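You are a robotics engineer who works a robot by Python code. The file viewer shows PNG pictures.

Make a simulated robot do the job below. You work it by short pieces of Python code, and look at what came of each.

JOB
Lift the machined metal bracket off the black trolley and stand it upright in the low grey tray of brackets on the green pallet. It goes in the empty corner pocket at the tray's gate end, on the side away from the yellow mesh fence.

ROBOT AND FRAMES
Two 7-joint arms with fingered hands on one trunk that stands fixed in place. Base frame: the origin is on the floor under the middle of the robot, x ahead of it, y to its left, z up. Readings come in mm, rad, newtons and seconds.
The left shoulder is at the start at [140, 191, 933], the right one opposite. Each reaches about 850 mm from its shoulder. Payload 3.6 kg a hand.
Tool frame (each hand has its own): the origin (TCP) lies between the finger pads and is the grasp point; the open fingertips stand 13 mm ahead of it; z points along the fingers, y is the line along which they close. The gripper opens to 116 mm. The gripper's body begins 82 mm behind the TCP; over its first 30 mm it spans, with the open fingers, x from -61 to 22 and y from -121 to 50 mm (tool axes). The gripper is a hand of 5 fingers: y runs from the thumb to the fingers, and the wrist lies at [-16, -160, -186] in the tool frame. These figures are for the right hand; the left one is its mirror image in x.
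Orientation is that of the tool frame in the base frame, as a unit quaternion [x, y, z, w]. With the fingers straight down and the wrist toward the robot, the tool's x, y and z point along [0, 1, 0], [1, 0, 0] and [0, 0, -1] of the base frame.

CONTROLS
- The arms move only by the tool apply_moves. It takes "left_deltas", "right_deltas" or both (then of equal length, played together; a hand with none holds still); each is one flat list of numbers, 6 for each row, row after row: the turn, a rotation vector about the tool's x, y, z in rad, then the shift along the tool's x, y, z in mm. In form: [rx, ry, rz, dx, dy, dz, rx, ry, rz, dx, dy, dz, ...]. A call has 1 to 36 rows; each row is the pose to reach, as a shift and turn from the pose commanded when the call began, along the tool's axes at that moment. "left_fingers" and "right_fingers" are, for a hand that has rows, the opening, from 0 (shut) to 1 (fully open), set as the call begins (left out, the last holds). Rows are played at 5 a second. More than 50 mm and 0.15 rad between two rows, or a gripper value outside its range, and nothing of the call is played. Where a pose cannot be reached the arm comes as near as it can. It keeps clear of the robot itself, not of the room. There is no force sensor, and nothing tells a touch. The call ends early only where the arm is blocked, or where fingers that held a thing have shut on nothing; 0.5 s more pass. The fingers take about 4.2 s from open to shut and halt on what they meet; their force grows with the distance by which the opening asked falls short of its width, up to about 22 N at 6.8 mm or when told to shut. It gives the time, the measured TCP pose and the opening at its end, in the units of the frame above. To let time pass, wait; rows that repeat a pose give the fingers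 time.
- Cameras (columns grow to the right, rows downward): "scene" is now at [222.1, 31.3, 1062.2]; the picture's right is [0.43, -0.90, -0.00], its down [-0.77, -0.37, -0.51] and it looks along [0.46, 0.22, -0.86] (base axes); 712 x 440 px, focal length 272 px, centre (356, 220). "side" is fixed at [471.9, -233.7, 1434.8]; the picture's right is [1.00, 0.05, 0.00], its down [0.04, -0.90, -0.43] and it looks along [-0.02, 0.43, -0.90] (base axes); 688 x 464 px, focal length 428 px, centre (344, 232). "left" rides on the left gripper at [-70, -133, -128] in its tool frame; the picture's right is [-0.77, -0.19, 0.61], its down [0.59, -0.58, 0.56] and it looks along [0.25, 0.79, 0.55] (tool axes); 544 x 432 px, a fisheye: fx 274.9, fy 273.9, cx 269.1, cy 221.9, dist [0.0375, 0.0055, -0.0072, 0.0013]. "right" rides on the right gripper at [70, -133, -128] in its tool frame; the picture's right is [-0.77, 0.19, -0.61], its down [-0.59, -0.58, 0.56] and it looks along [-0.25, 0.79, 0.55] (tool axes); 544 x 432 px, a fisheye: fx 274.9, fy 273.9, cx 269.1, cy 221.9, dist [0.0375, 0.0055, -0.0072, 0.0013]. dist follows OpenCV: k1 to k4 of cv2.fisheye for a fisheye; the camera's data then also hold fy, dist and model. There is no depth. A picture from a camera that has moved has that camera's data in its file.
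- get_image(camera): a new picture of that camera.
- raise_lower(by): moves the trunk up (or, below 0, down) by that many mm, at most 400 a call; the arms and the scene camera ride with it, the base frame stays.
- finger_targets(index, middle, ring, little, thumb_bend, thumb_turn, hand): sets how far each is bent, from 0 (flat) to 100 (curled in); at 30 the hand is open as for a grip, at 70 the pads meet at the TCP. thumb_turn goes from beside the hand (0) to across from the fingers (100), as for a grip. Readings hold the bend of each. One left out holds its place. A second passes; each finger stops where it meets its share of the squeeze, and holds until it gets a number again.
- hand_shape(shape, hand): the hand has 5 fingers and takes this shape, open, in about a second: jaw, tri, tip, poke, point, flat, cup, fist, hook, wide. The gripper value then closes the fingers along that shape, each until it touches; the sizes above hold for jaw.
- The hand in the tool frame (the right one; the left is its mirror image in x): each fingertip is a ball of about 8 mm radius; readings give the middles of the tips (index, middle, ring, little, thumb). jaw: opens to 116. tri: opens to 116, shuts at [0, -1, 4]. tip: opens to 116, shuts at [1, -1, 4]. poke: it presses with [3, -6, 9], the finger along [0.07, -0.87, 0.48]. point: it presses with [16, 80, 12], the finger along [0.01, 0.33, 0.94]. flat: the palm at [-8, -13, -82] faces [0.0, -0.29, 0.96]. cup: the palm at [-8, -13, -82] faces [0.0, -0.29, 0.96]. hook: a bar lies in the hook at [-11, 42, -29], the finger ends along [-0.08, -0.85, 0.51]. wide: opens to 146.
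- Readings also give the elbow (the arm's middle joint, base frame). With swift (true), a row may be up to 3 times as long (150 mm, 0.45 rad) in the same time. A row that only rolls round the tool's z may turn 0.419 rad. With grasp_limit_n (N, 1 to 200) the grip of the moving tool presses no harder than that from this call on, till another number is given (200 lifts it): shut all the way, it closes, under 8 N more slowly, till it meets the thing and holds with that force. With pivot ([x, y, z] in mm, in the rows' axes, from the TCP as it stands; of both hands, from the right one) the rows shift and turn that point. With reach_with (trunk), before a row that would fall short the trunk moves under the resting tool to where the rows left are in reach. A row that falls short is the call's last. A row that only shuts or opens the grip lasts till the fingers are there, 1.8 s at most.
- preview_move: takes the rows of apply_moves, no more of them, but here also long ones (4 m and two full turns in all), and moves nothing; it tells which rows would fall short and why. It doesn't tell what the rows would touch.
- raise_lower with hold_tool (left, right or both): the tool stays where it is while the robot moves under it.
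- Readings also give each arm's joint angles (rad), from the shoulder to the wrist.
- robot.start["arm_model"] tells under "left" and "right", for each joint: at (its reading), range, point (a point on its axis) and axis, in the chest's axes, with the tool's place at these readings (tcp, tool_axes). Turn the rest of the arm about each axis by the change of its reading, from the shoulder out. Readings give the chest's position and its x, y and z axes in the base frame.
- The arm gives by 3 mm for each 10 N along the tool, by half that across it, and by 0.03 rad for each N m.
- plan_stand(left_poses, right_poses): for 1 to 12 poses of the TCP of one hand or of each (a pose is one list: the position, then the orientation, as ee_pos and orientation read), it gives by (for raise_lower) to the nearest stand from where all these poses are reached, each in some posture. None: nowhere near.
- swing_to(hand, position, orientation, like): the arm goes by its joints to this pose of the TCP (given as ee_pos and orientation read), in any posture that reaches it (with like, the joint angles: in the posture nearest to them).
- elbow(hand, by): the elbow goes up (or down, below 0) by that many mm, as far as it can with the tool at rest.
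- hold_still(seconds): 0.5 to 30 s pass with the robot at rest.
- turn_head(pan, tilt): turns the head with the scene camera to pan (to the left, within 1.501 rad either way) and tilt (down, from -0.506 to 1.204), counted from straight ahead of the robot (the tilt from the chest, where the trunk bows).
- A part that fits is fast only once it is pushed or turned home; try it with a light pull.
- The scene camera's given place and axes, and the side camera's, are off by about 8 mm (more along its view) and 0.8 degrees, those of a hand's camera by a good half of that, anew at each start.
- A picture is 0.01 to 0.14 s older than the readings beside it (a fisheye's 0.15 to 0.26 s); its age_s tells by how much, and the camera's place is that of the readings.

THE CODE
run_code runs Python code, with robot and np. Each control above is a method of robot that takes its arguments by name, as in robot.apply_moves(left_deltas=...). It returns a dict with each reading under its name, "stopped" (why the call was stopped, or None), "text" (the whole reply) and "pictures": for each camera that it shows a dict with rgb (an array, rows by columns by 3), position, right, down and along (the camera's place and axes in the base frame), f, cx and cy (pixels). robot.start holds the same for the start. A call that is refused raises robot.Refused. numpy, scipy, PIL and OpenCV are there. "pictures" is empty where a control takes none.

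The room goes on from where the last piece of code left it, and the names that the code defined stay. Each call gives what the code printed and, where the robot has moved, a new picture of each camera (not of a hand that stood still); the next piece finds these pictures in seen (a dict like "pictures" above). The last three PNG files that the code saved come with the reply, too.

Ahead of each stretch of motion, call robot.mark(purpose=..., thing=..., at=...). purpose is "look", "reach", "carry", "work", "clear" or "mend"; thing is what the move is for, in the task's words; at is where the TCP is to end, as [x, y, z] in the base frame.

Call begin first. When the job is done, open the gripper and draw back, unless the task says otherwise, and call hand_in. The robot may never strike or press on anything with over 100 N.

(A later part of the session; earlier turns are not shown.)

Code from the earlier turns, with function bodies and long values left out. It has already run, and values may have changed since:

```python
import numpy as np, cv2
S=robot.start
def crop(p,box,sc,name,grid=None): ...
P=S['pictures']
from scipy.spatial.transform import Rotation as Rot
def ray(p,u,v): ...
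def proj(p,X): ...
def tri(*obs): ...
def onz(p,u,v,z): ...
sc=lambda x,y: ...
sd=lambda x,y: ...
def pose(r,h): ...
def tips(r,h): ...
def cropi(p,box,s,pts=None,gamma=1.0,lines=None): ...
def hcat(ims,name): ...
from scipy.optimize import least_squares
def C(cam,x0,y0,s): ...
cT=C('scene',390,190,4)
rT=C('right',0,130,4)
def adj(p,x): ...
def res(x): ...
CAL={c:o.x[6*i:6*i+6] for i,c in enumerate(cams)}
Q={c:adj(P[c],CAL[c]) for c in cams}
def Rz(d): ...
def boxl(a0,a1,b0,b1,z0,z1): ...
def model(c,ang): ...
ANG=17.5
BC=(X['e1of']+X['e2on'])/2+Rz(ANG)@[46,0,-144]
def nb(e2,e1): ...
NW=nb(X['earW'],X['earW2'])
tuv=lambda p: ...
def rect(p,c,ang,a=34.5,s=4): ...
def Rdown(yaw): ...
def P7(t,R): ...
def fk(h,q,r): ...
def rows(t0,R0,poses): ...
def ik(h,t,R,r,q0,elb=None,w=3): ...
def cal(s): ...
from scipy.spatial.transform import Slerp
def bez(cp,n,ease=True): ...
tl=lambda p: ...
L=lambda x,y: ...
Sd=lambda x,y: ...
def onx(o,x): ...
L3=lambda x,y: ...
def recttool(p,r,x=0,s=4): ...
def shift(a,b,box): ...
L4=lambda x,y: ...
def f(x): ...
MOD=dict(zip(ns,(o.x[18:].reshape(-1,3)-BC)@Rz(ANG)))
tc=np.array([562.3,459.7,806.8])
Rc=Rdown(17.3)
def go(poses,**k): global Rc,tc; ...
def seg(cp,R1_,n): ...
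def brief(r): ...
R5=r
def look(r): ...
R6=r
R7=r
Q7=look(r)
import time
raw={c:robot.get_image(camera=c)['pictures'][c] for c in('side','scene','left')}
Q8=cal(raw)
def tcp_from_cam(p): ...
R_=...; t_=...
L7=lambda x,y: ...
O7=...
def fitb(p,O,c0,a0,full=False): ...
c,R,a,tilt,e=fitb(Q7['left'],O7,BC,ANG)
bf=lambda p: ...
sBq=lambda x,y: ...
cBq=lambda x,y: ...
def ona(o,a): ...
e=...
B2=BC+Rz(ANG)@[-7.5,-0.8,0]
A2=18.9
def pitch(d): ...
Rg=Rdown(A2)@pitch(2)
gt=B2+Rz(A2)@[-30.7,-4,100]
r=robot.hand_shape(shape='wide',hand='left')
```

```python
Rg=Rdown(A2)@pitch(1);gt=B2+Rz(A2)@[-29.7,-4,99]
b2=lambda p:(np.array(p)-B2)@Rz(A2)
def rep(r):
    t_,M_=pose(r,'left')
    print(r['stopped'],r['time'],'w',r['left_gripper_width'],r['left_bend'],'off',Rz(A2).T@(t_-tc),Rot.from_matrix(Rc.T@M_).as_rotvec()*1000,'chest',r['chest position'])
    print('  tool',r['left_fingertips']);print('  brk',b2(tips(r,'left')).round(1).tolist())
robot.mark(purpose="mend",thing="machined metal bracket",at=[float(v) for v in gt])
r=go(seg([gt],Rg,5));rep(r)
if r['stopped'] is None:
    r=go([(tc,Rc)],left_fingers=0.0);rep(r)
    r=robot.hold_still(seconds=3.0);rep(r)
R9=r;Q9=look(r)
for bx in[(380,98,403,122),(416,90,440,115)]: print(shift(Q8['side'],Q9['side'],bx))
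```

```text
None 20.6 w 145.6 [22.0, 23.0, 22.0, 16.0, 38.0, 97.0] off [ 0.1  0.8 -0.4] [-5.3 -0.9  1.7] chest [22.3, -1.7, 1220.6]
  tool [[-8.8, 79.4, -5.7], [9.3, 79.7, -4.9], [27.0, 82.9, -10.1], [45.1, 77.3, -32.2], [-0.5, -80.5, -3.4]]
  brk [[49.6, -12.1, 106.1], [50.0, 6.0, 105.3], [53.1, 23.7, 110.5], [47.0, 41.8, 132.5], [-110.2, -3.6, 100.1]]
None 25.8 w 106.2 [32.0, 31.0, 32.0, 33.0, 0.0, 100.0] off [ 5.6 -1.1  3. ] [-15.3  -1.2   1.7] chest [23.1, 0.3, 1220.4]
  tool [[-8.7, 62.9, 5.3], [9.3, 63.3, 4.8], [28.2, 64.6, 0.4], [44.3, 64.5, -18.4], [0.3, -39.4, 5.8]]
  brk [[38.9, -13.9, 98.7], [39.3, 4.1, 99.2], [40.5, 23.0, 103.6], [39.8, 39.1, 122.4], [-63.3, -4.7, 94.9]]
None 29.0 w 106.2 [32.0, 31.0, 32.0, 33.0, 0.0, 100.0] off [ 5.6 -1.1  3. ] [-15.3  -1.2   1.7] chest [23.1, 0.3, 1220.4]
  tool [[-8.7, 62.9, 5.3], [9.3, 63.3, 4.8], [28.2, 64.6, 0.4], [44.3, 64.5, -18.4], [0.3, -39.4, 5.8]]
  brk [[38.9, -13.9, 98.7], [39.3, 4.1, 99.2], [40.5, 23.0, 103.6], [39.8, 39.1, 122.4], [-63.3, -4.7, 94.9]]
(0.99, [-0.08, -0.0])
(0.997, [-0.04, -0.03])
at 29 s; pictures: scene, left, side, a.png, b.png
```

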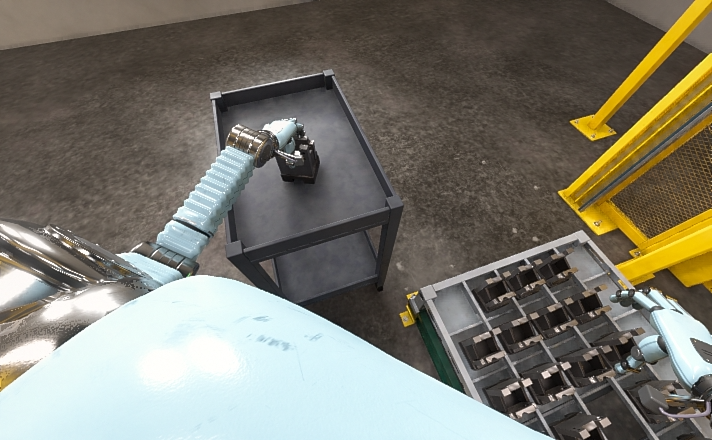

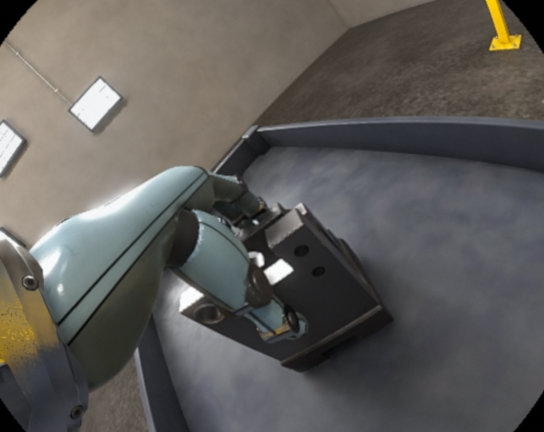

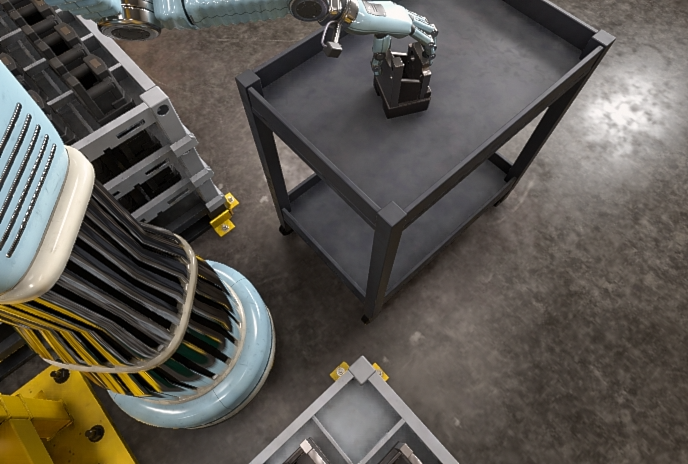

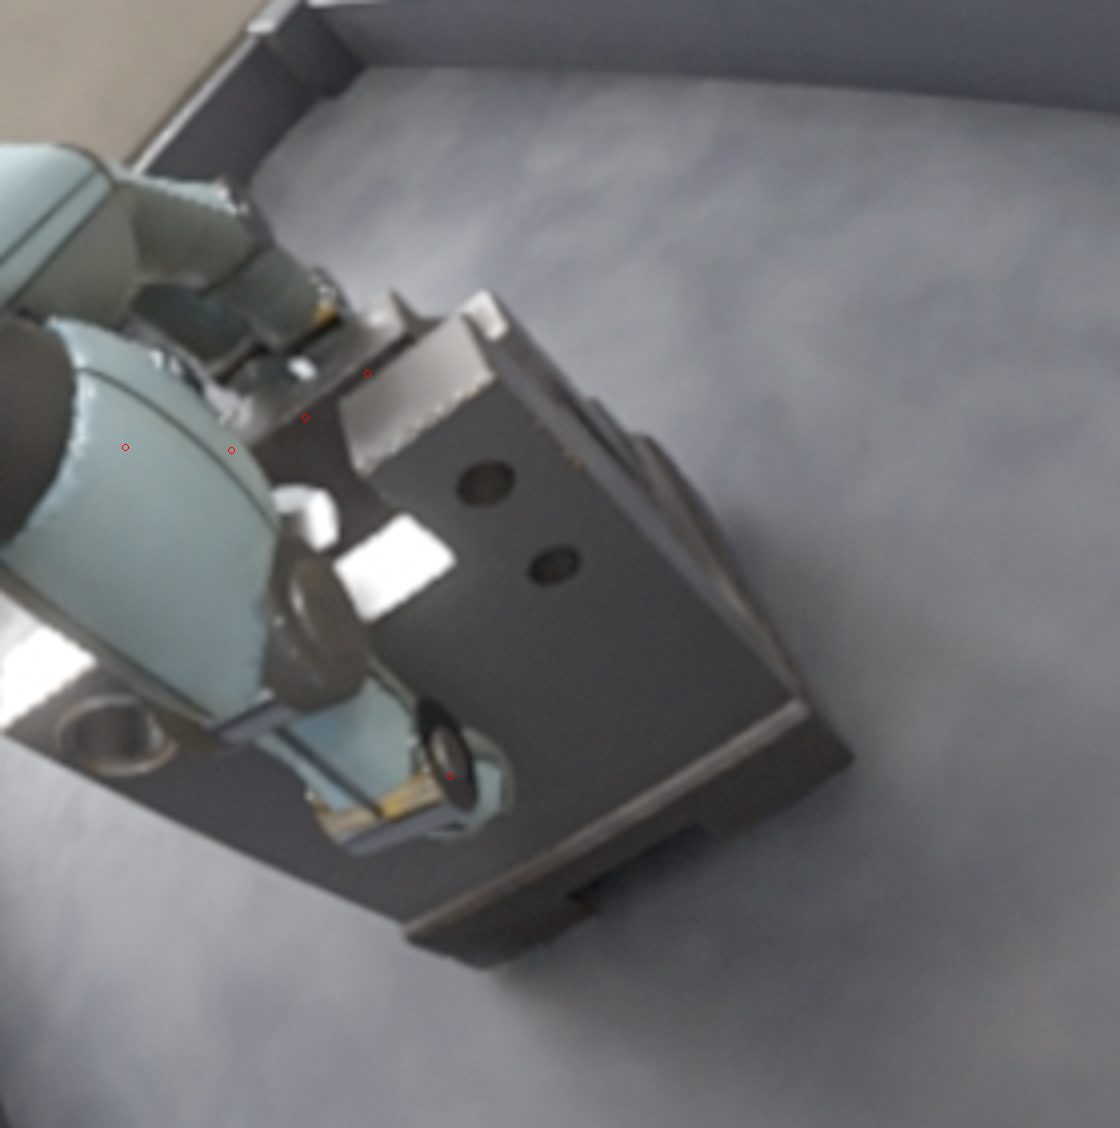

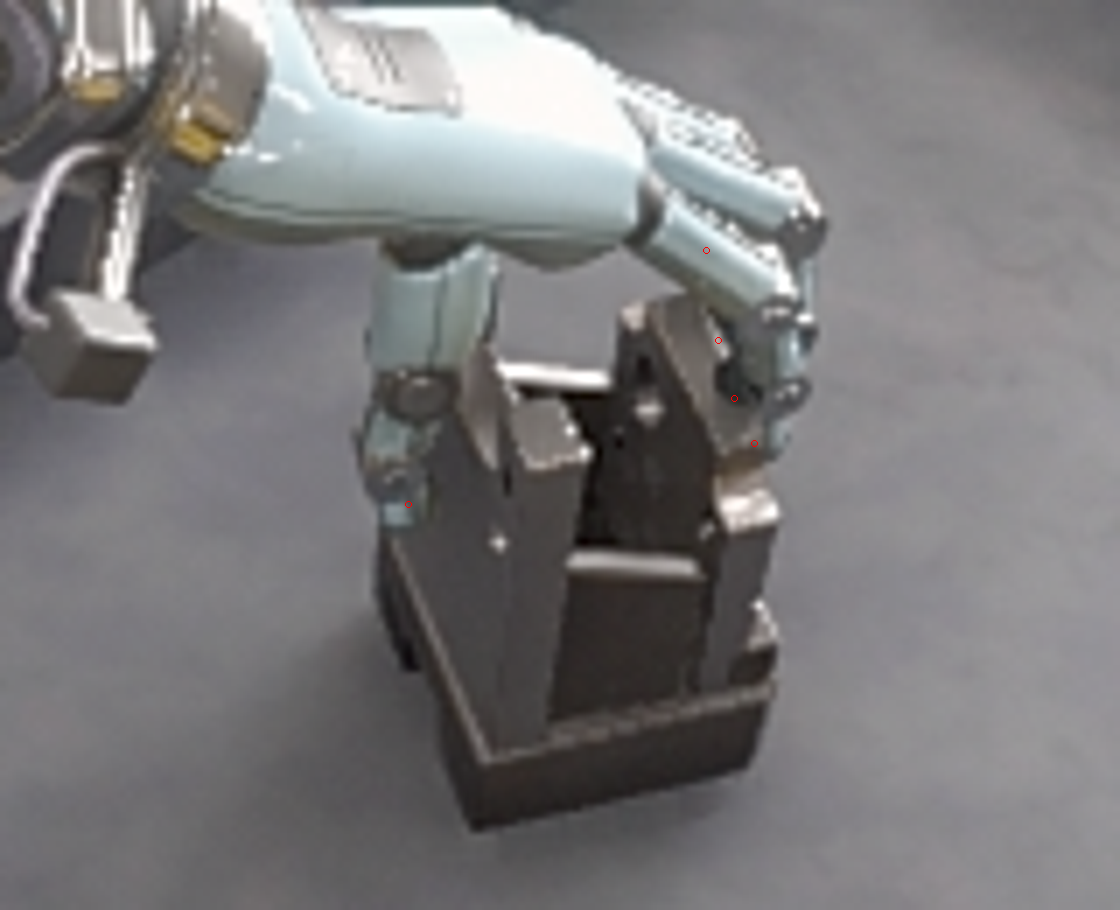

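```python
gt=B2+Rz(A2)@[-15,-4,92]
robot.mark(purpose="mend",thing="machined metal bracket",at=[float(v) for v in gt])
p1=B2+Rz(A2)@[-19,-4,99]
r=go([(p1,Rc),(gt,Rc)]+[(gt,Rc)]*7,left_fingers=0.0);rep(r)
R10=r;Q10=look(r)
for bx in[(380,98,403,122),(416,90,440,115)]: print(shift(Q8['side'],Q10['side'],bx))
```

```text
None 31.7 w 103.5 [34.0, 34.0, 35.0, 32.0, 43.0, 99.0] off [-2.5  1.4 -0.9] [-11.4   0.9   0. ] chest [18.7, 0.7, 1220.8]
  tool [[-7.7, 58.8, 7.1], [10.1, 58.4, 6.2], [27.6, 58.3, 1.1], [44.4, 64.7, -18.5], [-0.1, -46.2, 6.0]]
  brk [[41.5, -10.3, 85.7], [41.1, 7.5, 86.6], [40.9, 25.0, 91.7], [46.7, 41.8, 111.5], [-63.5, -2.7, 83.7]]
(0.962, [0.69, 0.15])
(0.99, [0.45, -0.22])
at 32 s; pictures: scene, left, side, a.png, b.png
```

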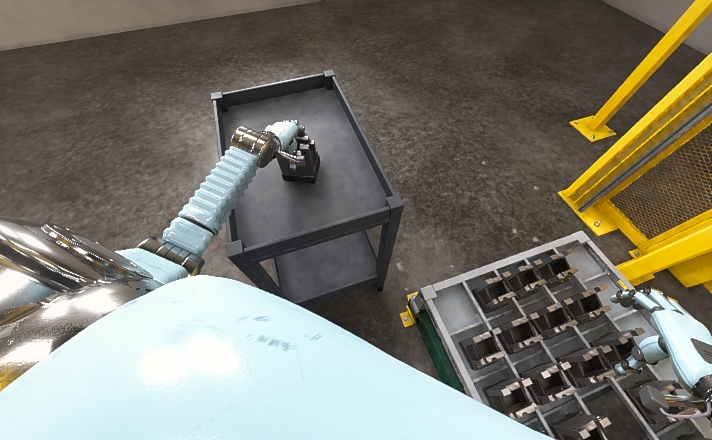

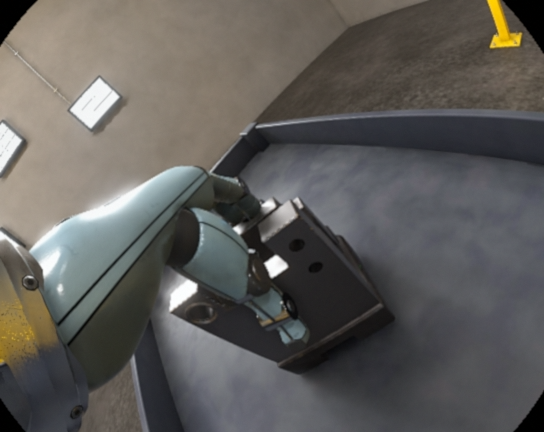

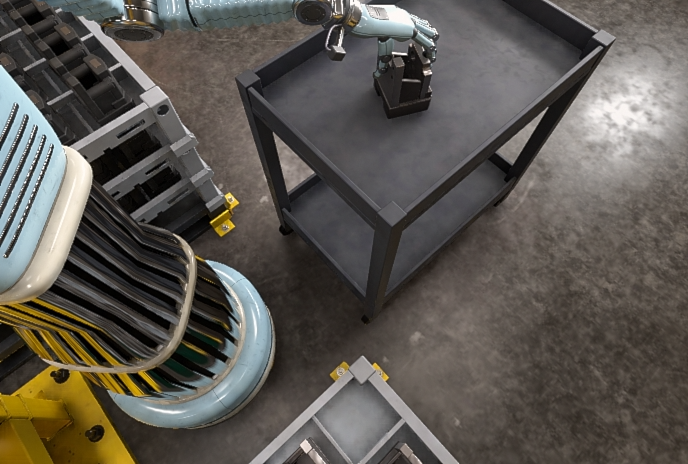

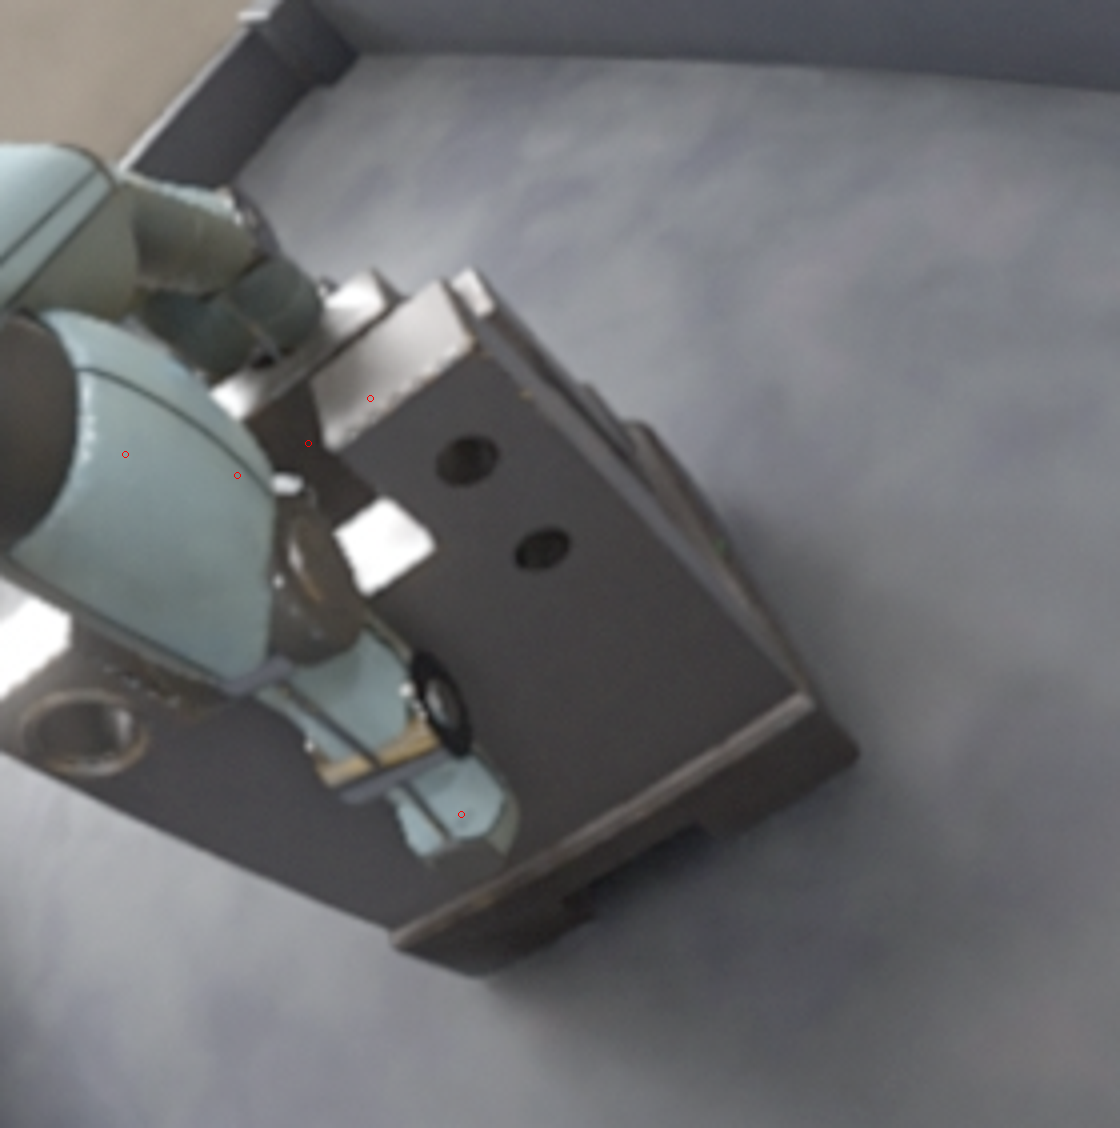

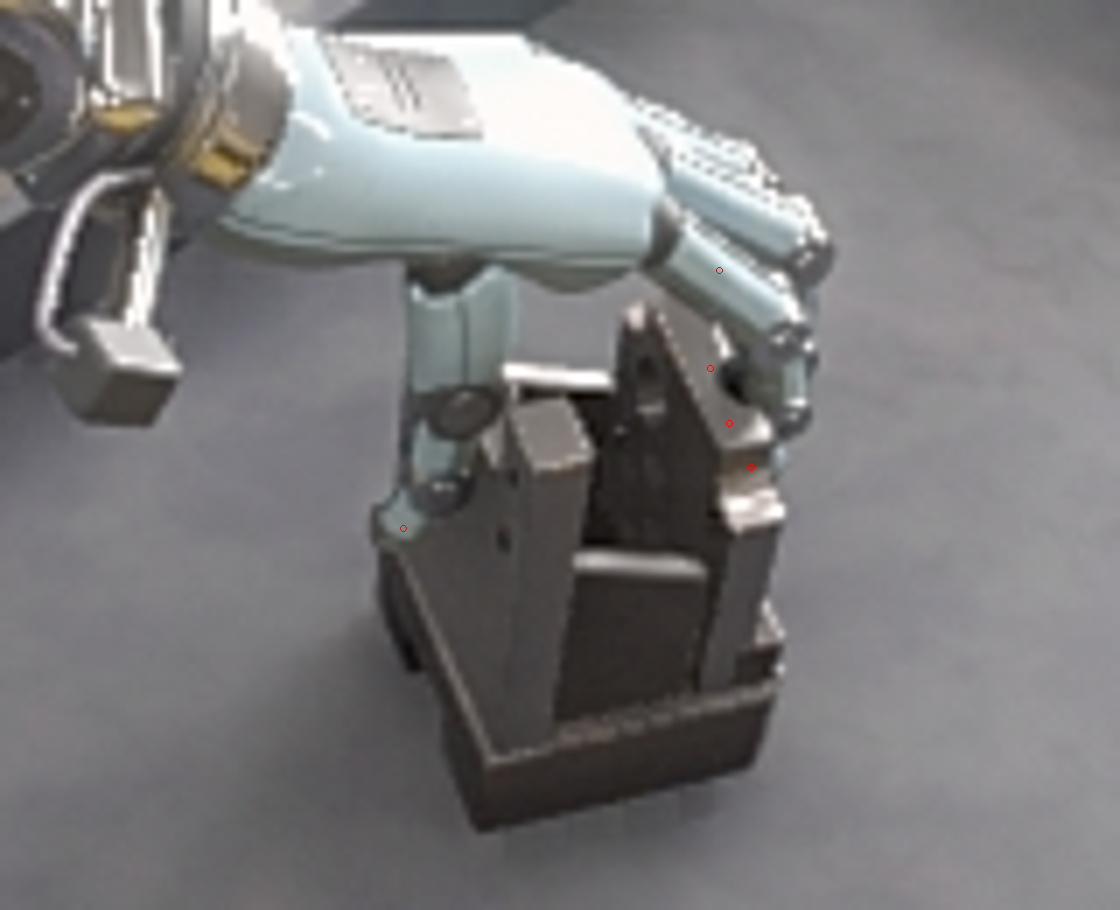

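```python
gt=B2+Rz(A2)@[-25,-4,94]
robot.mark(purpose="mend",thing="machined metal bracket",at=[float(v) for v in gt])
r=go(seg([gt],Rc,3));rep(r)
r=robot.finger_targets(index=80,middle=80,ring=80,little=80,thumb_bend=100,hand='left');rep(r)
r=robot.hold_still(seconds=2.0);rep(r)
R11=r;Q11=look(r)
for bx in[(380,98,403,122),(416,90,440,115)]: print(shift(Q8['side'],Q11['side'],bx))
```

```text
None 32.8 w 104.3 [34.0, 34.0, 35.0, 31.0, 32.0, 100.0] off [ 5.5  0.8 -0.5] [-4.2  0.7 -2.7] chest [23.3, -0.4, 1220.1]
  tool [[-8.4, 59.7, 6.7], [10.0, 60.8, 6.0], [28.5, 60.3, 0.1], [44.4, 64.7, -18.5], [-0.1, -36.8, 7.0]]
  brk [[40.4, -11.4, 88.0], [41.4, 7.0, 88.8], [40.8, 25.5, 94.7], [44.7, 41.4, 113.4], [-56.1, -3.4, 85.7]]
None 33.9 w 82.5 [34.0, 34.0, 35.0, 27.0, 37.0, 99.0] off [ 2.5  0.9 -0.9] [-12.1  -3.5   3.3] chest [22.9, 0.3, 1221.5]
  tool [[-9.5, 60.4, 5.7], [10.3, 60.0, 5.5], [28.6, 58.6, 0.5], [48.2, 69.0, -21.7], [-0.9, -37.5, 8.0]]
  brk [[38.0, -12.8, 89.2], [37.7, 7.0, 89.3], [36.2, 25.3, 94.2], [46.0, 45.0, 116.6], [-59.7, -3.9, 84.0]]
None 35.9 w 82.3 [34.0, 34.0, 35.0, 27.0, 37.0, 99.0] off [ 2.6  0.9 -0.9] [-12.1  -3.5   3.3] chest [22.9, 0.3, 1221.5]
  tool [[-9.5, 60.4, 5.7], [10.3, 60.0, 5.5], [28.6, 58.6, 0.5], [48.2, 69.0, -21.7], [-0.9, -37.5, 8.0]]
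  brk [[38.1, -12.8, 89.2], [37.8, 7.0, 89.3], [36.3, 25.3, 94.2], [46.1, 44.9, 116.6], [-59.6, -3.9, 84.0]]
(0.956, [-0.02, 0.46])
(0.994, [-0.21, -0.06])
at 36 s; pictures: scene, left, side, a.png, b.png
```

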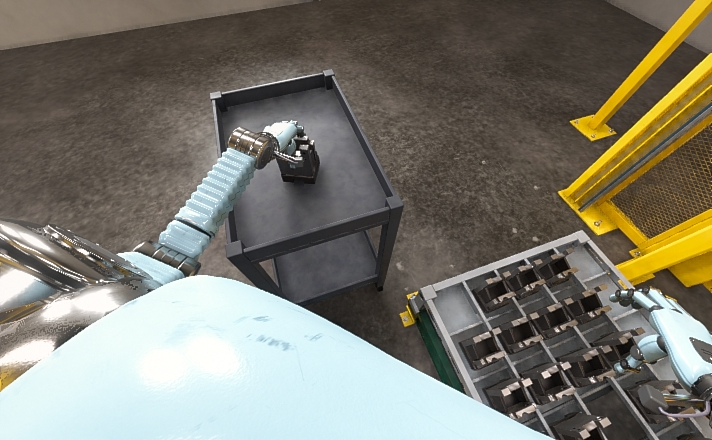

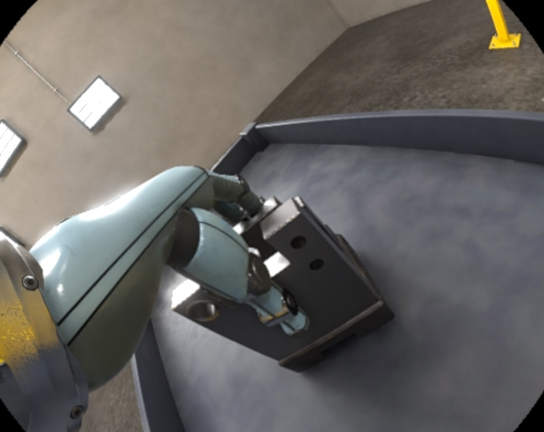

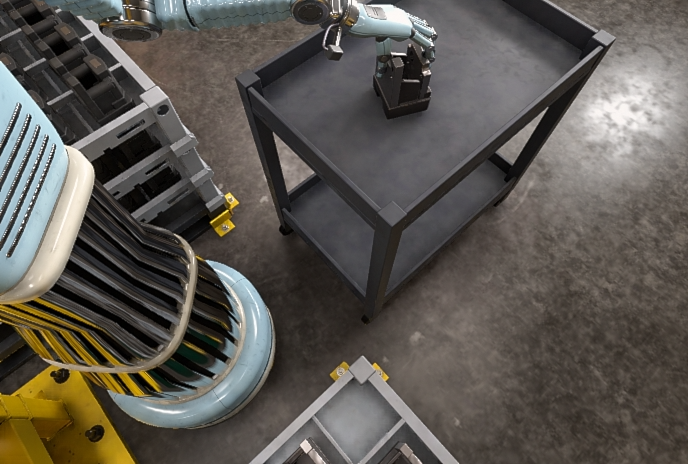

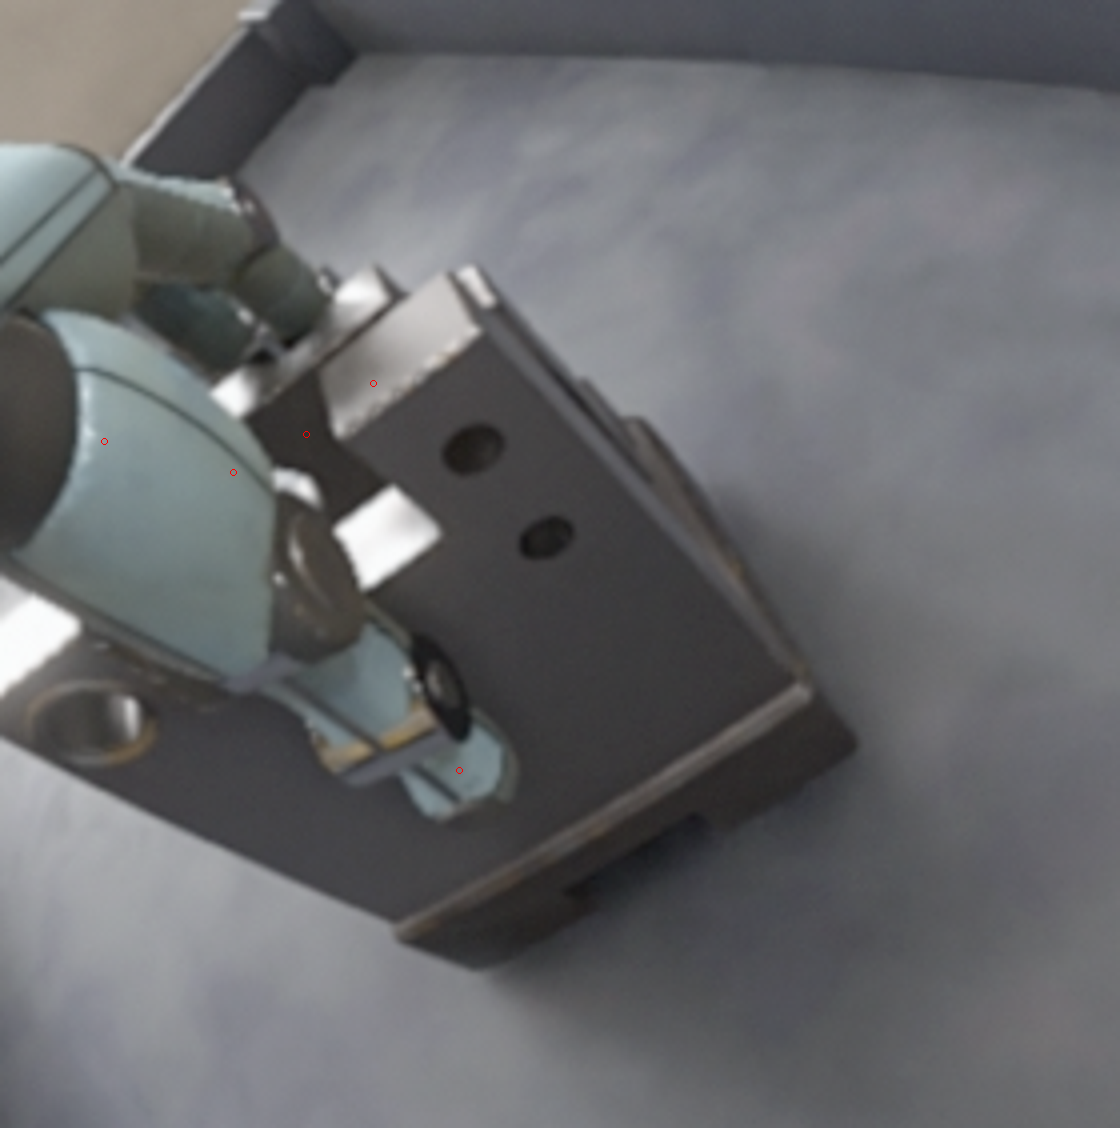

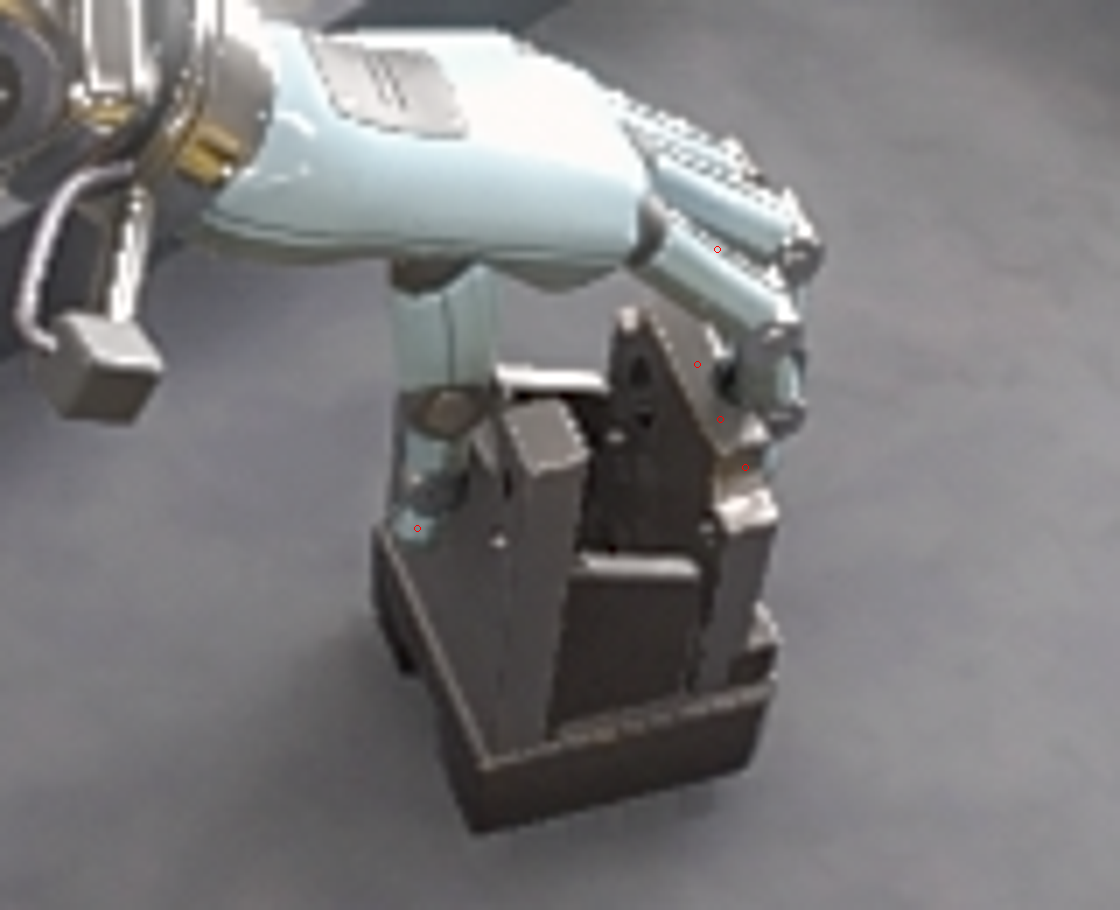

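```python
def pic(c): return adj(robot.get_image(camera=c)['pictures'][c],CAL[c])
def tm(a,b,box,rad=25):
    A=cv2.cvtColor(a['rgb'],cv2.COLOR_RGB2GRAY);B=cv2.cvtColor(b['rgb'],cv2.COLOR_RGB2GRAY);x0,y0,x1,y1=box
    up=lambda i:cv2.resize(i,None,fx=6,fy=6,interpolation=cv2.INTER_CUBIC)
    m=cv2.matchTemplate(up(B[y0-rad:y1+rad,x0-rad:x1+rad]),up(A[y0:y1,x0:x1]),cv2.TM_CCOEFF_NORMED);_,v,_,l=cv2.minMaxLoc(m)
    return np.array(l)/6-rad,round(v,2)
robot.mark(purpose="carry",thing="machined metal bracket",at=[float(v) for v in gt+[0,0,26]])
for dz,n in((10,4),(18,4),(26,4)):
    r=go(seg([gt+[0,0,dz]],Rc,n));rep(r)
    l,s=pic('left'),pic('side');sl_=tm(Q11['left'],l,(286,232,328,275))
    print('   slip',sl_,tm(Q11['left'],l,(360,290,398,325)),'side',[shift(Q11['side'],s,bx) for bx in[(380,98,403,122),(416,90,440,115)]])
    if np.linalg.norm(sl_[0])>4.5 or r['stopped']: break
R12=r;Q12=look(r)
```

```text
None 37.0 w 82.4 [34.0, 34.0, 35.0, 27.0, 37.0, 99.0] off [  1.6   2.2 -11.5] [-5.3 -0.9 -2.8] chest [23.9, 2.0, 1220.7]
  tool [[-9.3, 59.8, 5.8], [9.8, 60.1, 6.0], [28.6, 58.6, 0.5], [48.2, 69.0, -21.7], [-0.9, -37.5, 8.0]]
  brk [[36.5, -11.0, 88.0], [36.8, 8.1, 87.8], [35.1, 26.9, 93.3], [44.9, 46.6, 115.7], [-60.7, -2.8, 83.6]]
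   slip (array([1. , 0.5]), 0.99) (array([ 0.3, -0.5]), 0.99) side [(0.965, [-0.44, 0.22]), (0.992, [-0.5, -0.06])]
None 37.9 w 82.5 [34.0, 34.0, 35.0, 27.0, 37.0, 99.0] off [ -2.2  -0.5 -18.1] [ 8.6  1.4 -5.5] chest [24.4, 2.4, 1220.7]
  tool [[-9.3, 59.8, 5.8], [9.8, 60.1, 6.0], [28.6, 58.6, 0.5], [48.2, 69.0, -21.7], [-2.1, -37.4, 8.2]]
  brk [[32.7, -13.4, 88.6], [32.9, 5.7, 88.4], [31.3, 24.5, 93.9], [41.4, 44.1, 116.2], [-64.5, -6.7, 85.3]]
   slip (array([2.7, 1.3]), 0.97) (array([ 1. , -1.3]), 0.99) side [(0.953, [-1.51, 0.62]), (0.99, [-1.58, 0.15])]
None 39.2 w 80.6 [36.0, 36.0, 41.0, 27.0, 37.0, 99.0] off [1.4 0.2 4.9] [-7.4  3.1 -5.5] chest [20.5, -0.6, 1222.5]
  tool [[-10.4, 57.4, 7.9], [10.3, 57.5, 7.2], [28.5, 50.8, 0.3], [48.2, 69.0, -21.7], [-1.4, -37.4, 7.6]]
  brk [[34.1, -13.8, 118.4], [34.0, 6.9, 119.1], [27.1, 25.0, 125.9], [44.6, 44.7, 148.4], [-60.8, -5.4, 116.3]]
   slip (array([16.8, 11.7]), 0.93) (array([6.8, 4.8]), 0.97) side [(0.946, [-1.61, 0.62]), (0.993, [-1.91, 0.15])]
at 39 s; pictures: scene, left, side, a.png, b.png
```

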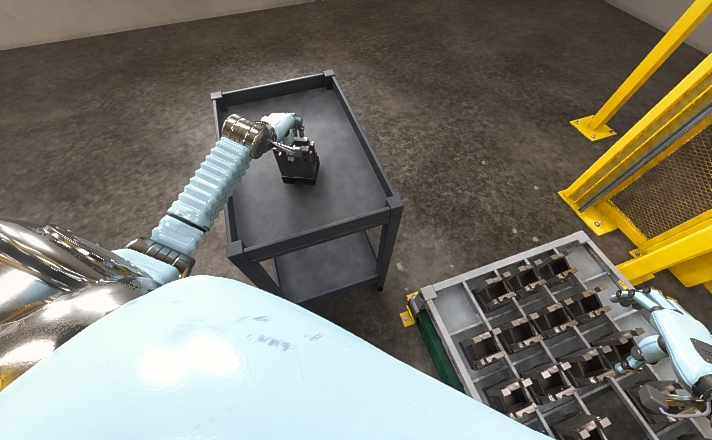

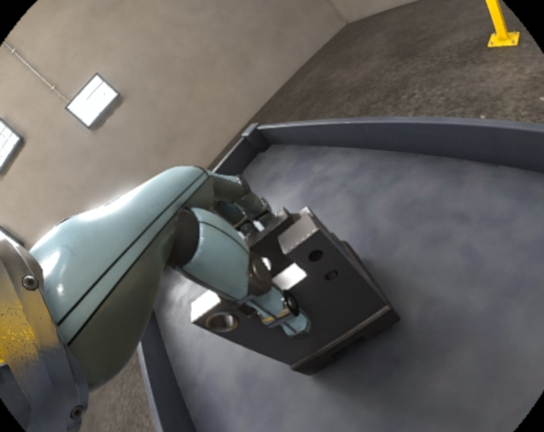

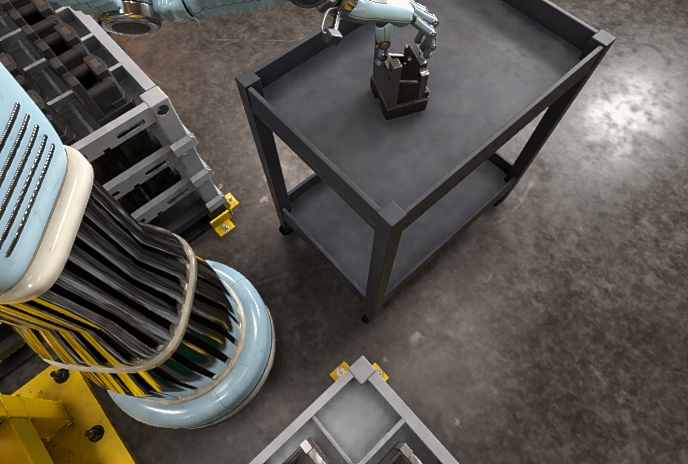

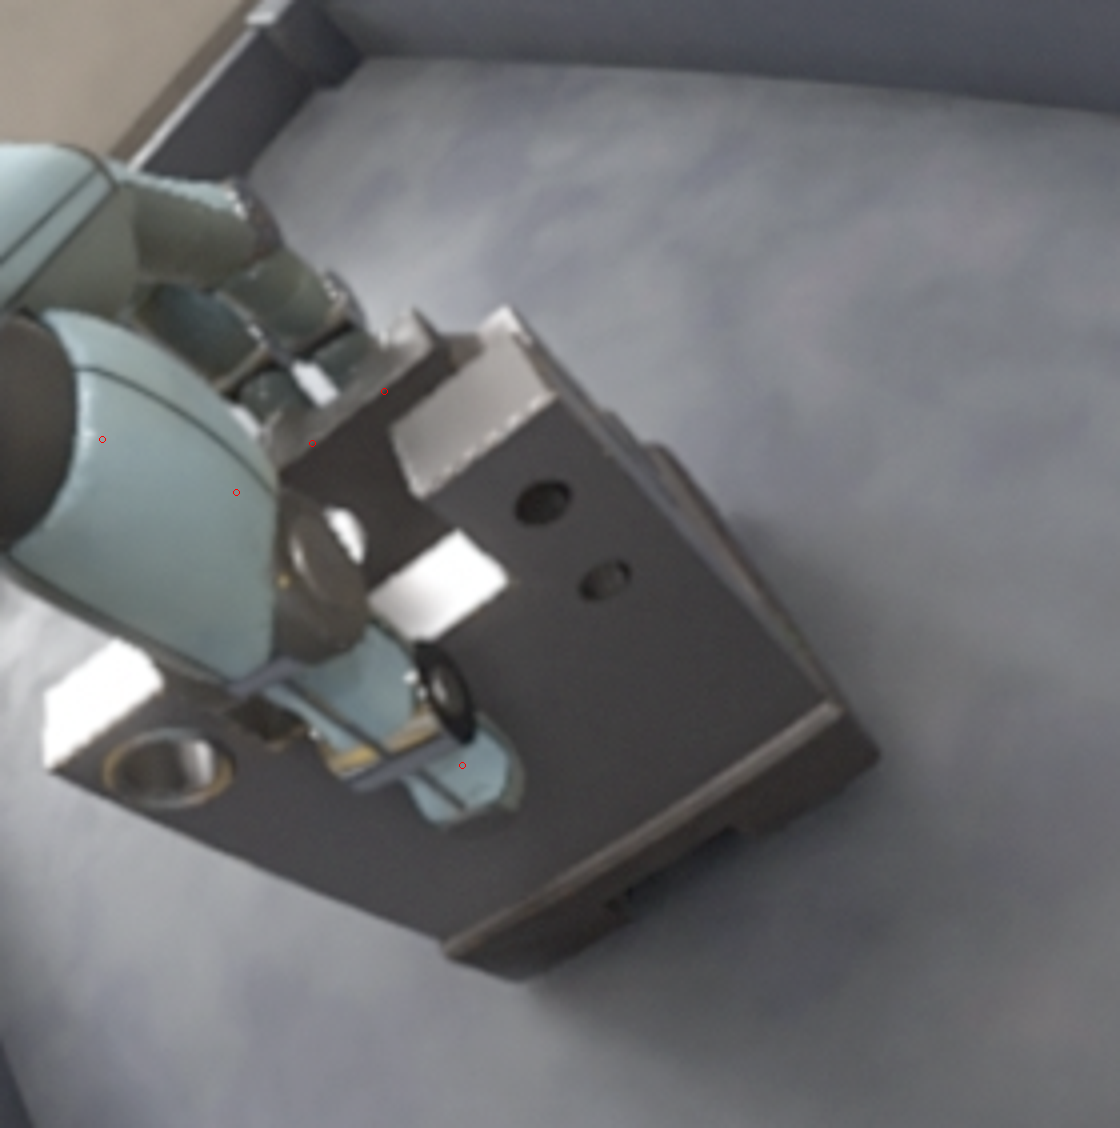

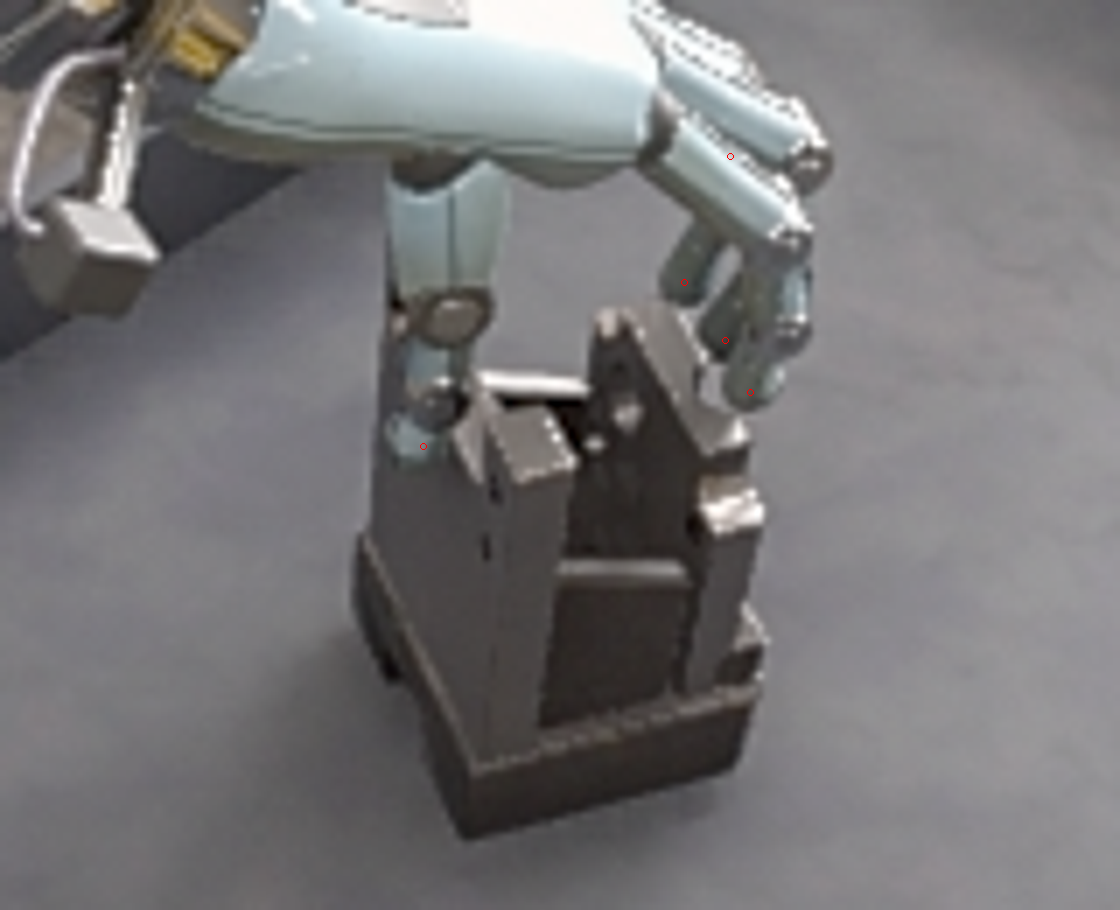

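```python
robot.mark(purpose="mend",thing="machined metal bracket",at=[float(v) for v in tc])
r=robot.hand_shape(shape='jaw',hand='left');rep(r);R13=r;Q13=look(r)
def sidepose(s):
    A=[];Bp=[]
    for bx,uv in[((382,98,405,122),(392,110)),((418,90,442,115),(431,103))]:
        d,v=tm(Q['side'],s,bx,12);A.append(onz(Q['side'],*uv,705));Bp.append(onz(Q['side'],*(uv+d),705));print(d,v)
    an=lambda p:np.degrees(np.arctan2(*(p[1]-p[0])[1::-1]));da=an(Bp)-an(A)
    return np.mean(Bp,0)+Rz(da)@(BC-np.mean(A,0)),ANG+da
print(sidepose(Q13['side']))
```

```text
None 40.1 w 106.2 [30.0, 31.0, 31.0, 32.0, 37.0, 98.0] off [ 1.9 -0.9  0.1] [-8.1 -1.4 -3.9] chest [20.8, -0.6, 1222.1]
  tool [[-8.6, 66.0, 5.4], [9.8, 64.2, 4.7], [28.0, 64.4, 0.3], [43.9, 65.8, -20.3], [0.2, -63.6, 4.2]]
  brk [[43.0, -13.2, 116.4], [41.2, 5.1, 117.0], [41.2, 23.4, 121.4], [42.0, 39.3, 142.0], [-86.6, -5.0, 114.2]]
[-4.8  2.2] 0.92
[-5.5  0.5] 0.98
(array([554.9, 459.1, 688.8]), np.float64(20.61572687348108))
at 41 s; pictures: scene, left, side, a.png, b.png
```

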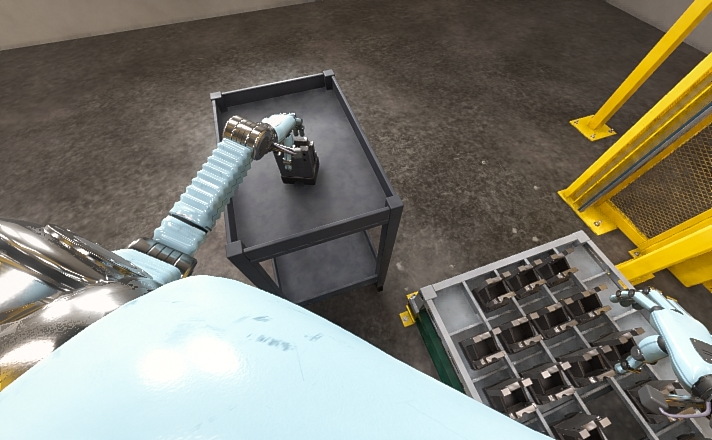

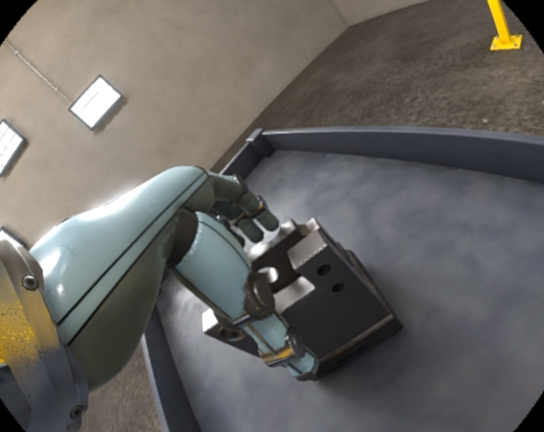

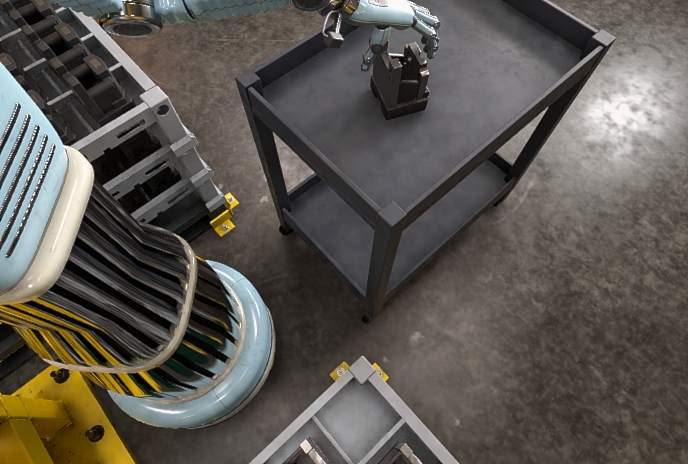

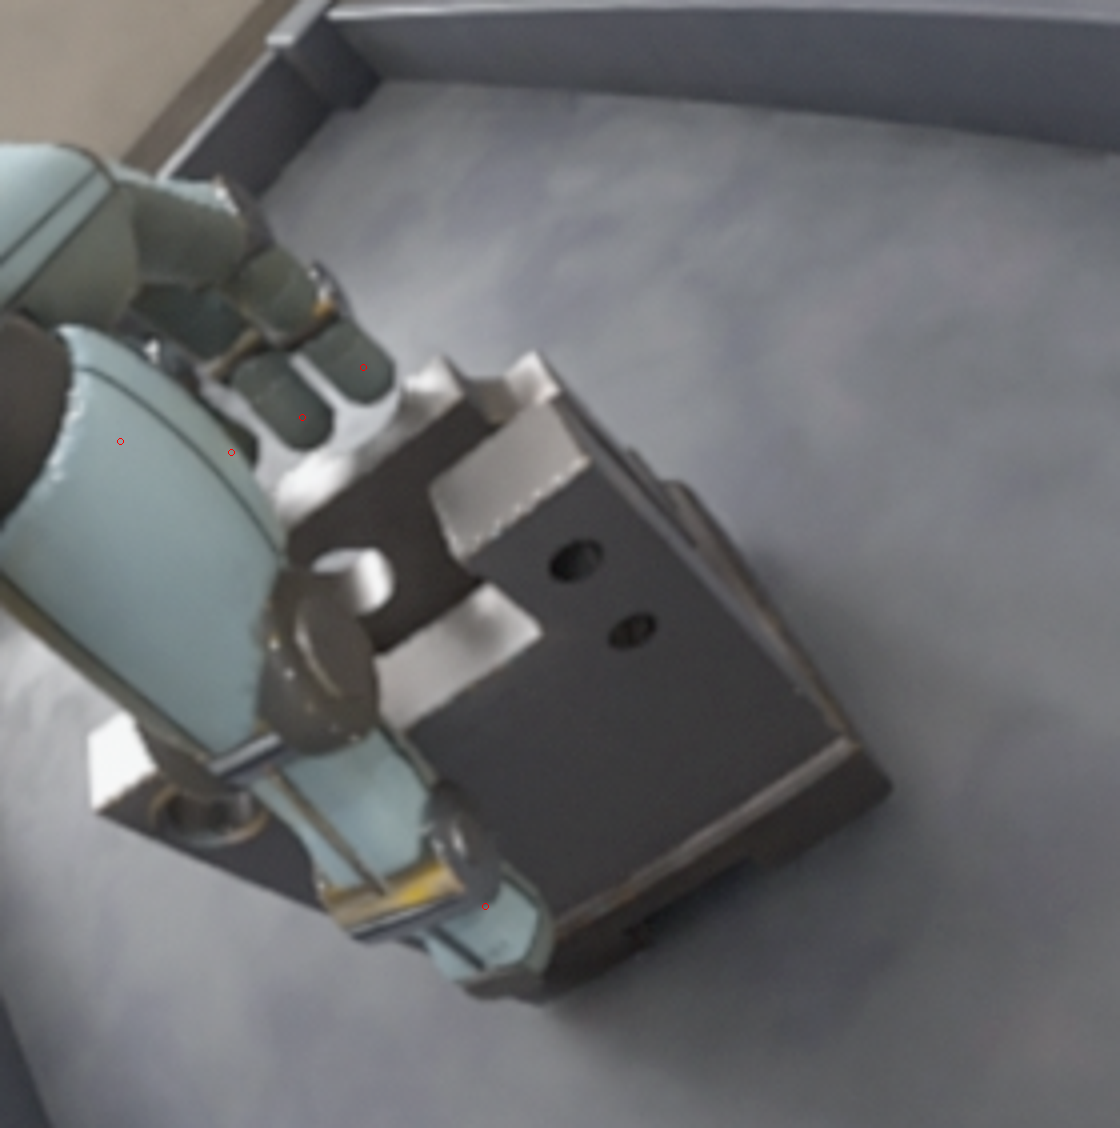

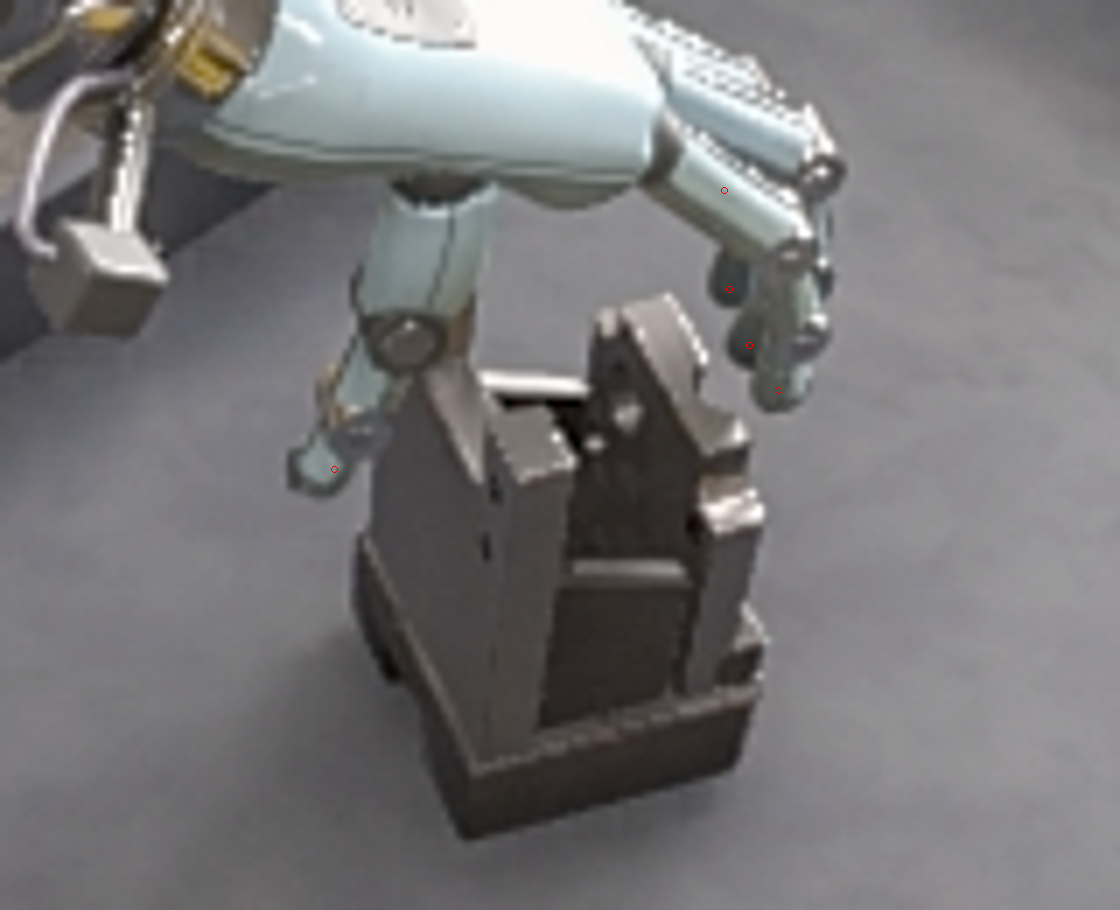

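```python
B2,A2=np.array([554.9,459.1,688.8]),20.8
W_=lambda a,b,z:B2+Rz(A2)@np.array([a,b,z],float)
Rg=Rdown(A2)@pitch(-5);gt=W_(25.5,-1.5,88)
print(b2(tc))
from scipy.interpolate import PchipInterpolator
k=np.array([b2(tc),[-8,-2,143],[14,-1.5,149],[25,-1.5,139],[25.5,-1.5,120]]);ts=[0,4,7,10,13]
pp=PchipInterpolator(ts,k)(np.arange(1,14));sl=Slerp([0,1],Rot.from_matrix([Rc,Rg]))
poses=[(W_(*p),sl(min(1,(i+1)/10)).as_matrix()) for i,p in enumerate(pp)]
robot.mark(purpose="mend",thing="machined metal bracket",at=[float(v) for v in gt])
r=go(poses,left_fingers=0.40);rep(r)
for z in(104,88):
    if r['stopped'] or r['left_ee_pos'][2]-tc[2]>3: print('met something');break
    r=go(seg([W_(25.5,-1.5,z)],Rg,3));rep(r)
R14=r;Q14=look(r)
```

```text
[-18.3  -3.7 120. ]
None 43.7 w 47.7 [54.0, 54.0, 54.0, 54.0, 53.0, 100.0] off [ 0.7  0.3 -1.5] [-3.  -4.9 -5.5] chest [20.8, -0.6, 1222.1]
  tool [[-9.0, 31.0, 4.6], [9.8, 31.1, 4.4], [26.9, 32.6, -1.1], [43.2, 34.7, -17.4], [0.4, -30.2, 5.2]]
  brk [[56.7, -10.0, 111.3], [56.8, 8.8, 111.5], [58.6, 25.9, 116.7], [62.0, 42.3, 132.7], [-4.3, -1.0, 115.9]]
None 44.8 w 47.4 [54.0, 54.0, 54.0, 54.0, 53.0, 100.0] off [0.6 0.9 0.1] [-3.  -4.9 -5.5] chest [20.8, -0.6, 1222.1]
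  tool [[-7.4, 31.6, 4.1], [9.8, 31.1, 4.4], [26.9, 32.6, -1.1], [43.2, 34.7, -17.4], [0.4, -30.2, 5.2]]
  brk [[57.3, -7.8, 97.4], [56.6, 9.3, 97.1], [58.5, 26.5, 102.3], [61.9, 42.9, 118.3], [-4.4, -0.4, 101.5]]
None 45.8 w 47.4 [54.0, 54.0, 54.0, 54.0, 53.0, 100.0] off [ 0.9 -0.2  0.5] [-3.  -4.9 -5.5] chest [20.8, -0.6, 1222.1]
  tool [[-7.4, 31.6, 4.1], [9.8, 31.1, 4.4], [26.9, 32.6, -1.1], [43.2, 34.7, -17.4], [0.4, -30.2, 5.2]]
  brk [[57.6, -8.9, 81.8], [57.0, 8.3, 81.5], [58.8, 25.4, 86.7], [62.2, 41.8, 102.7], [-4.1, -1.5, 85.9]]
at 46 s; pictures: scene, left, side, a.png, b.png
```

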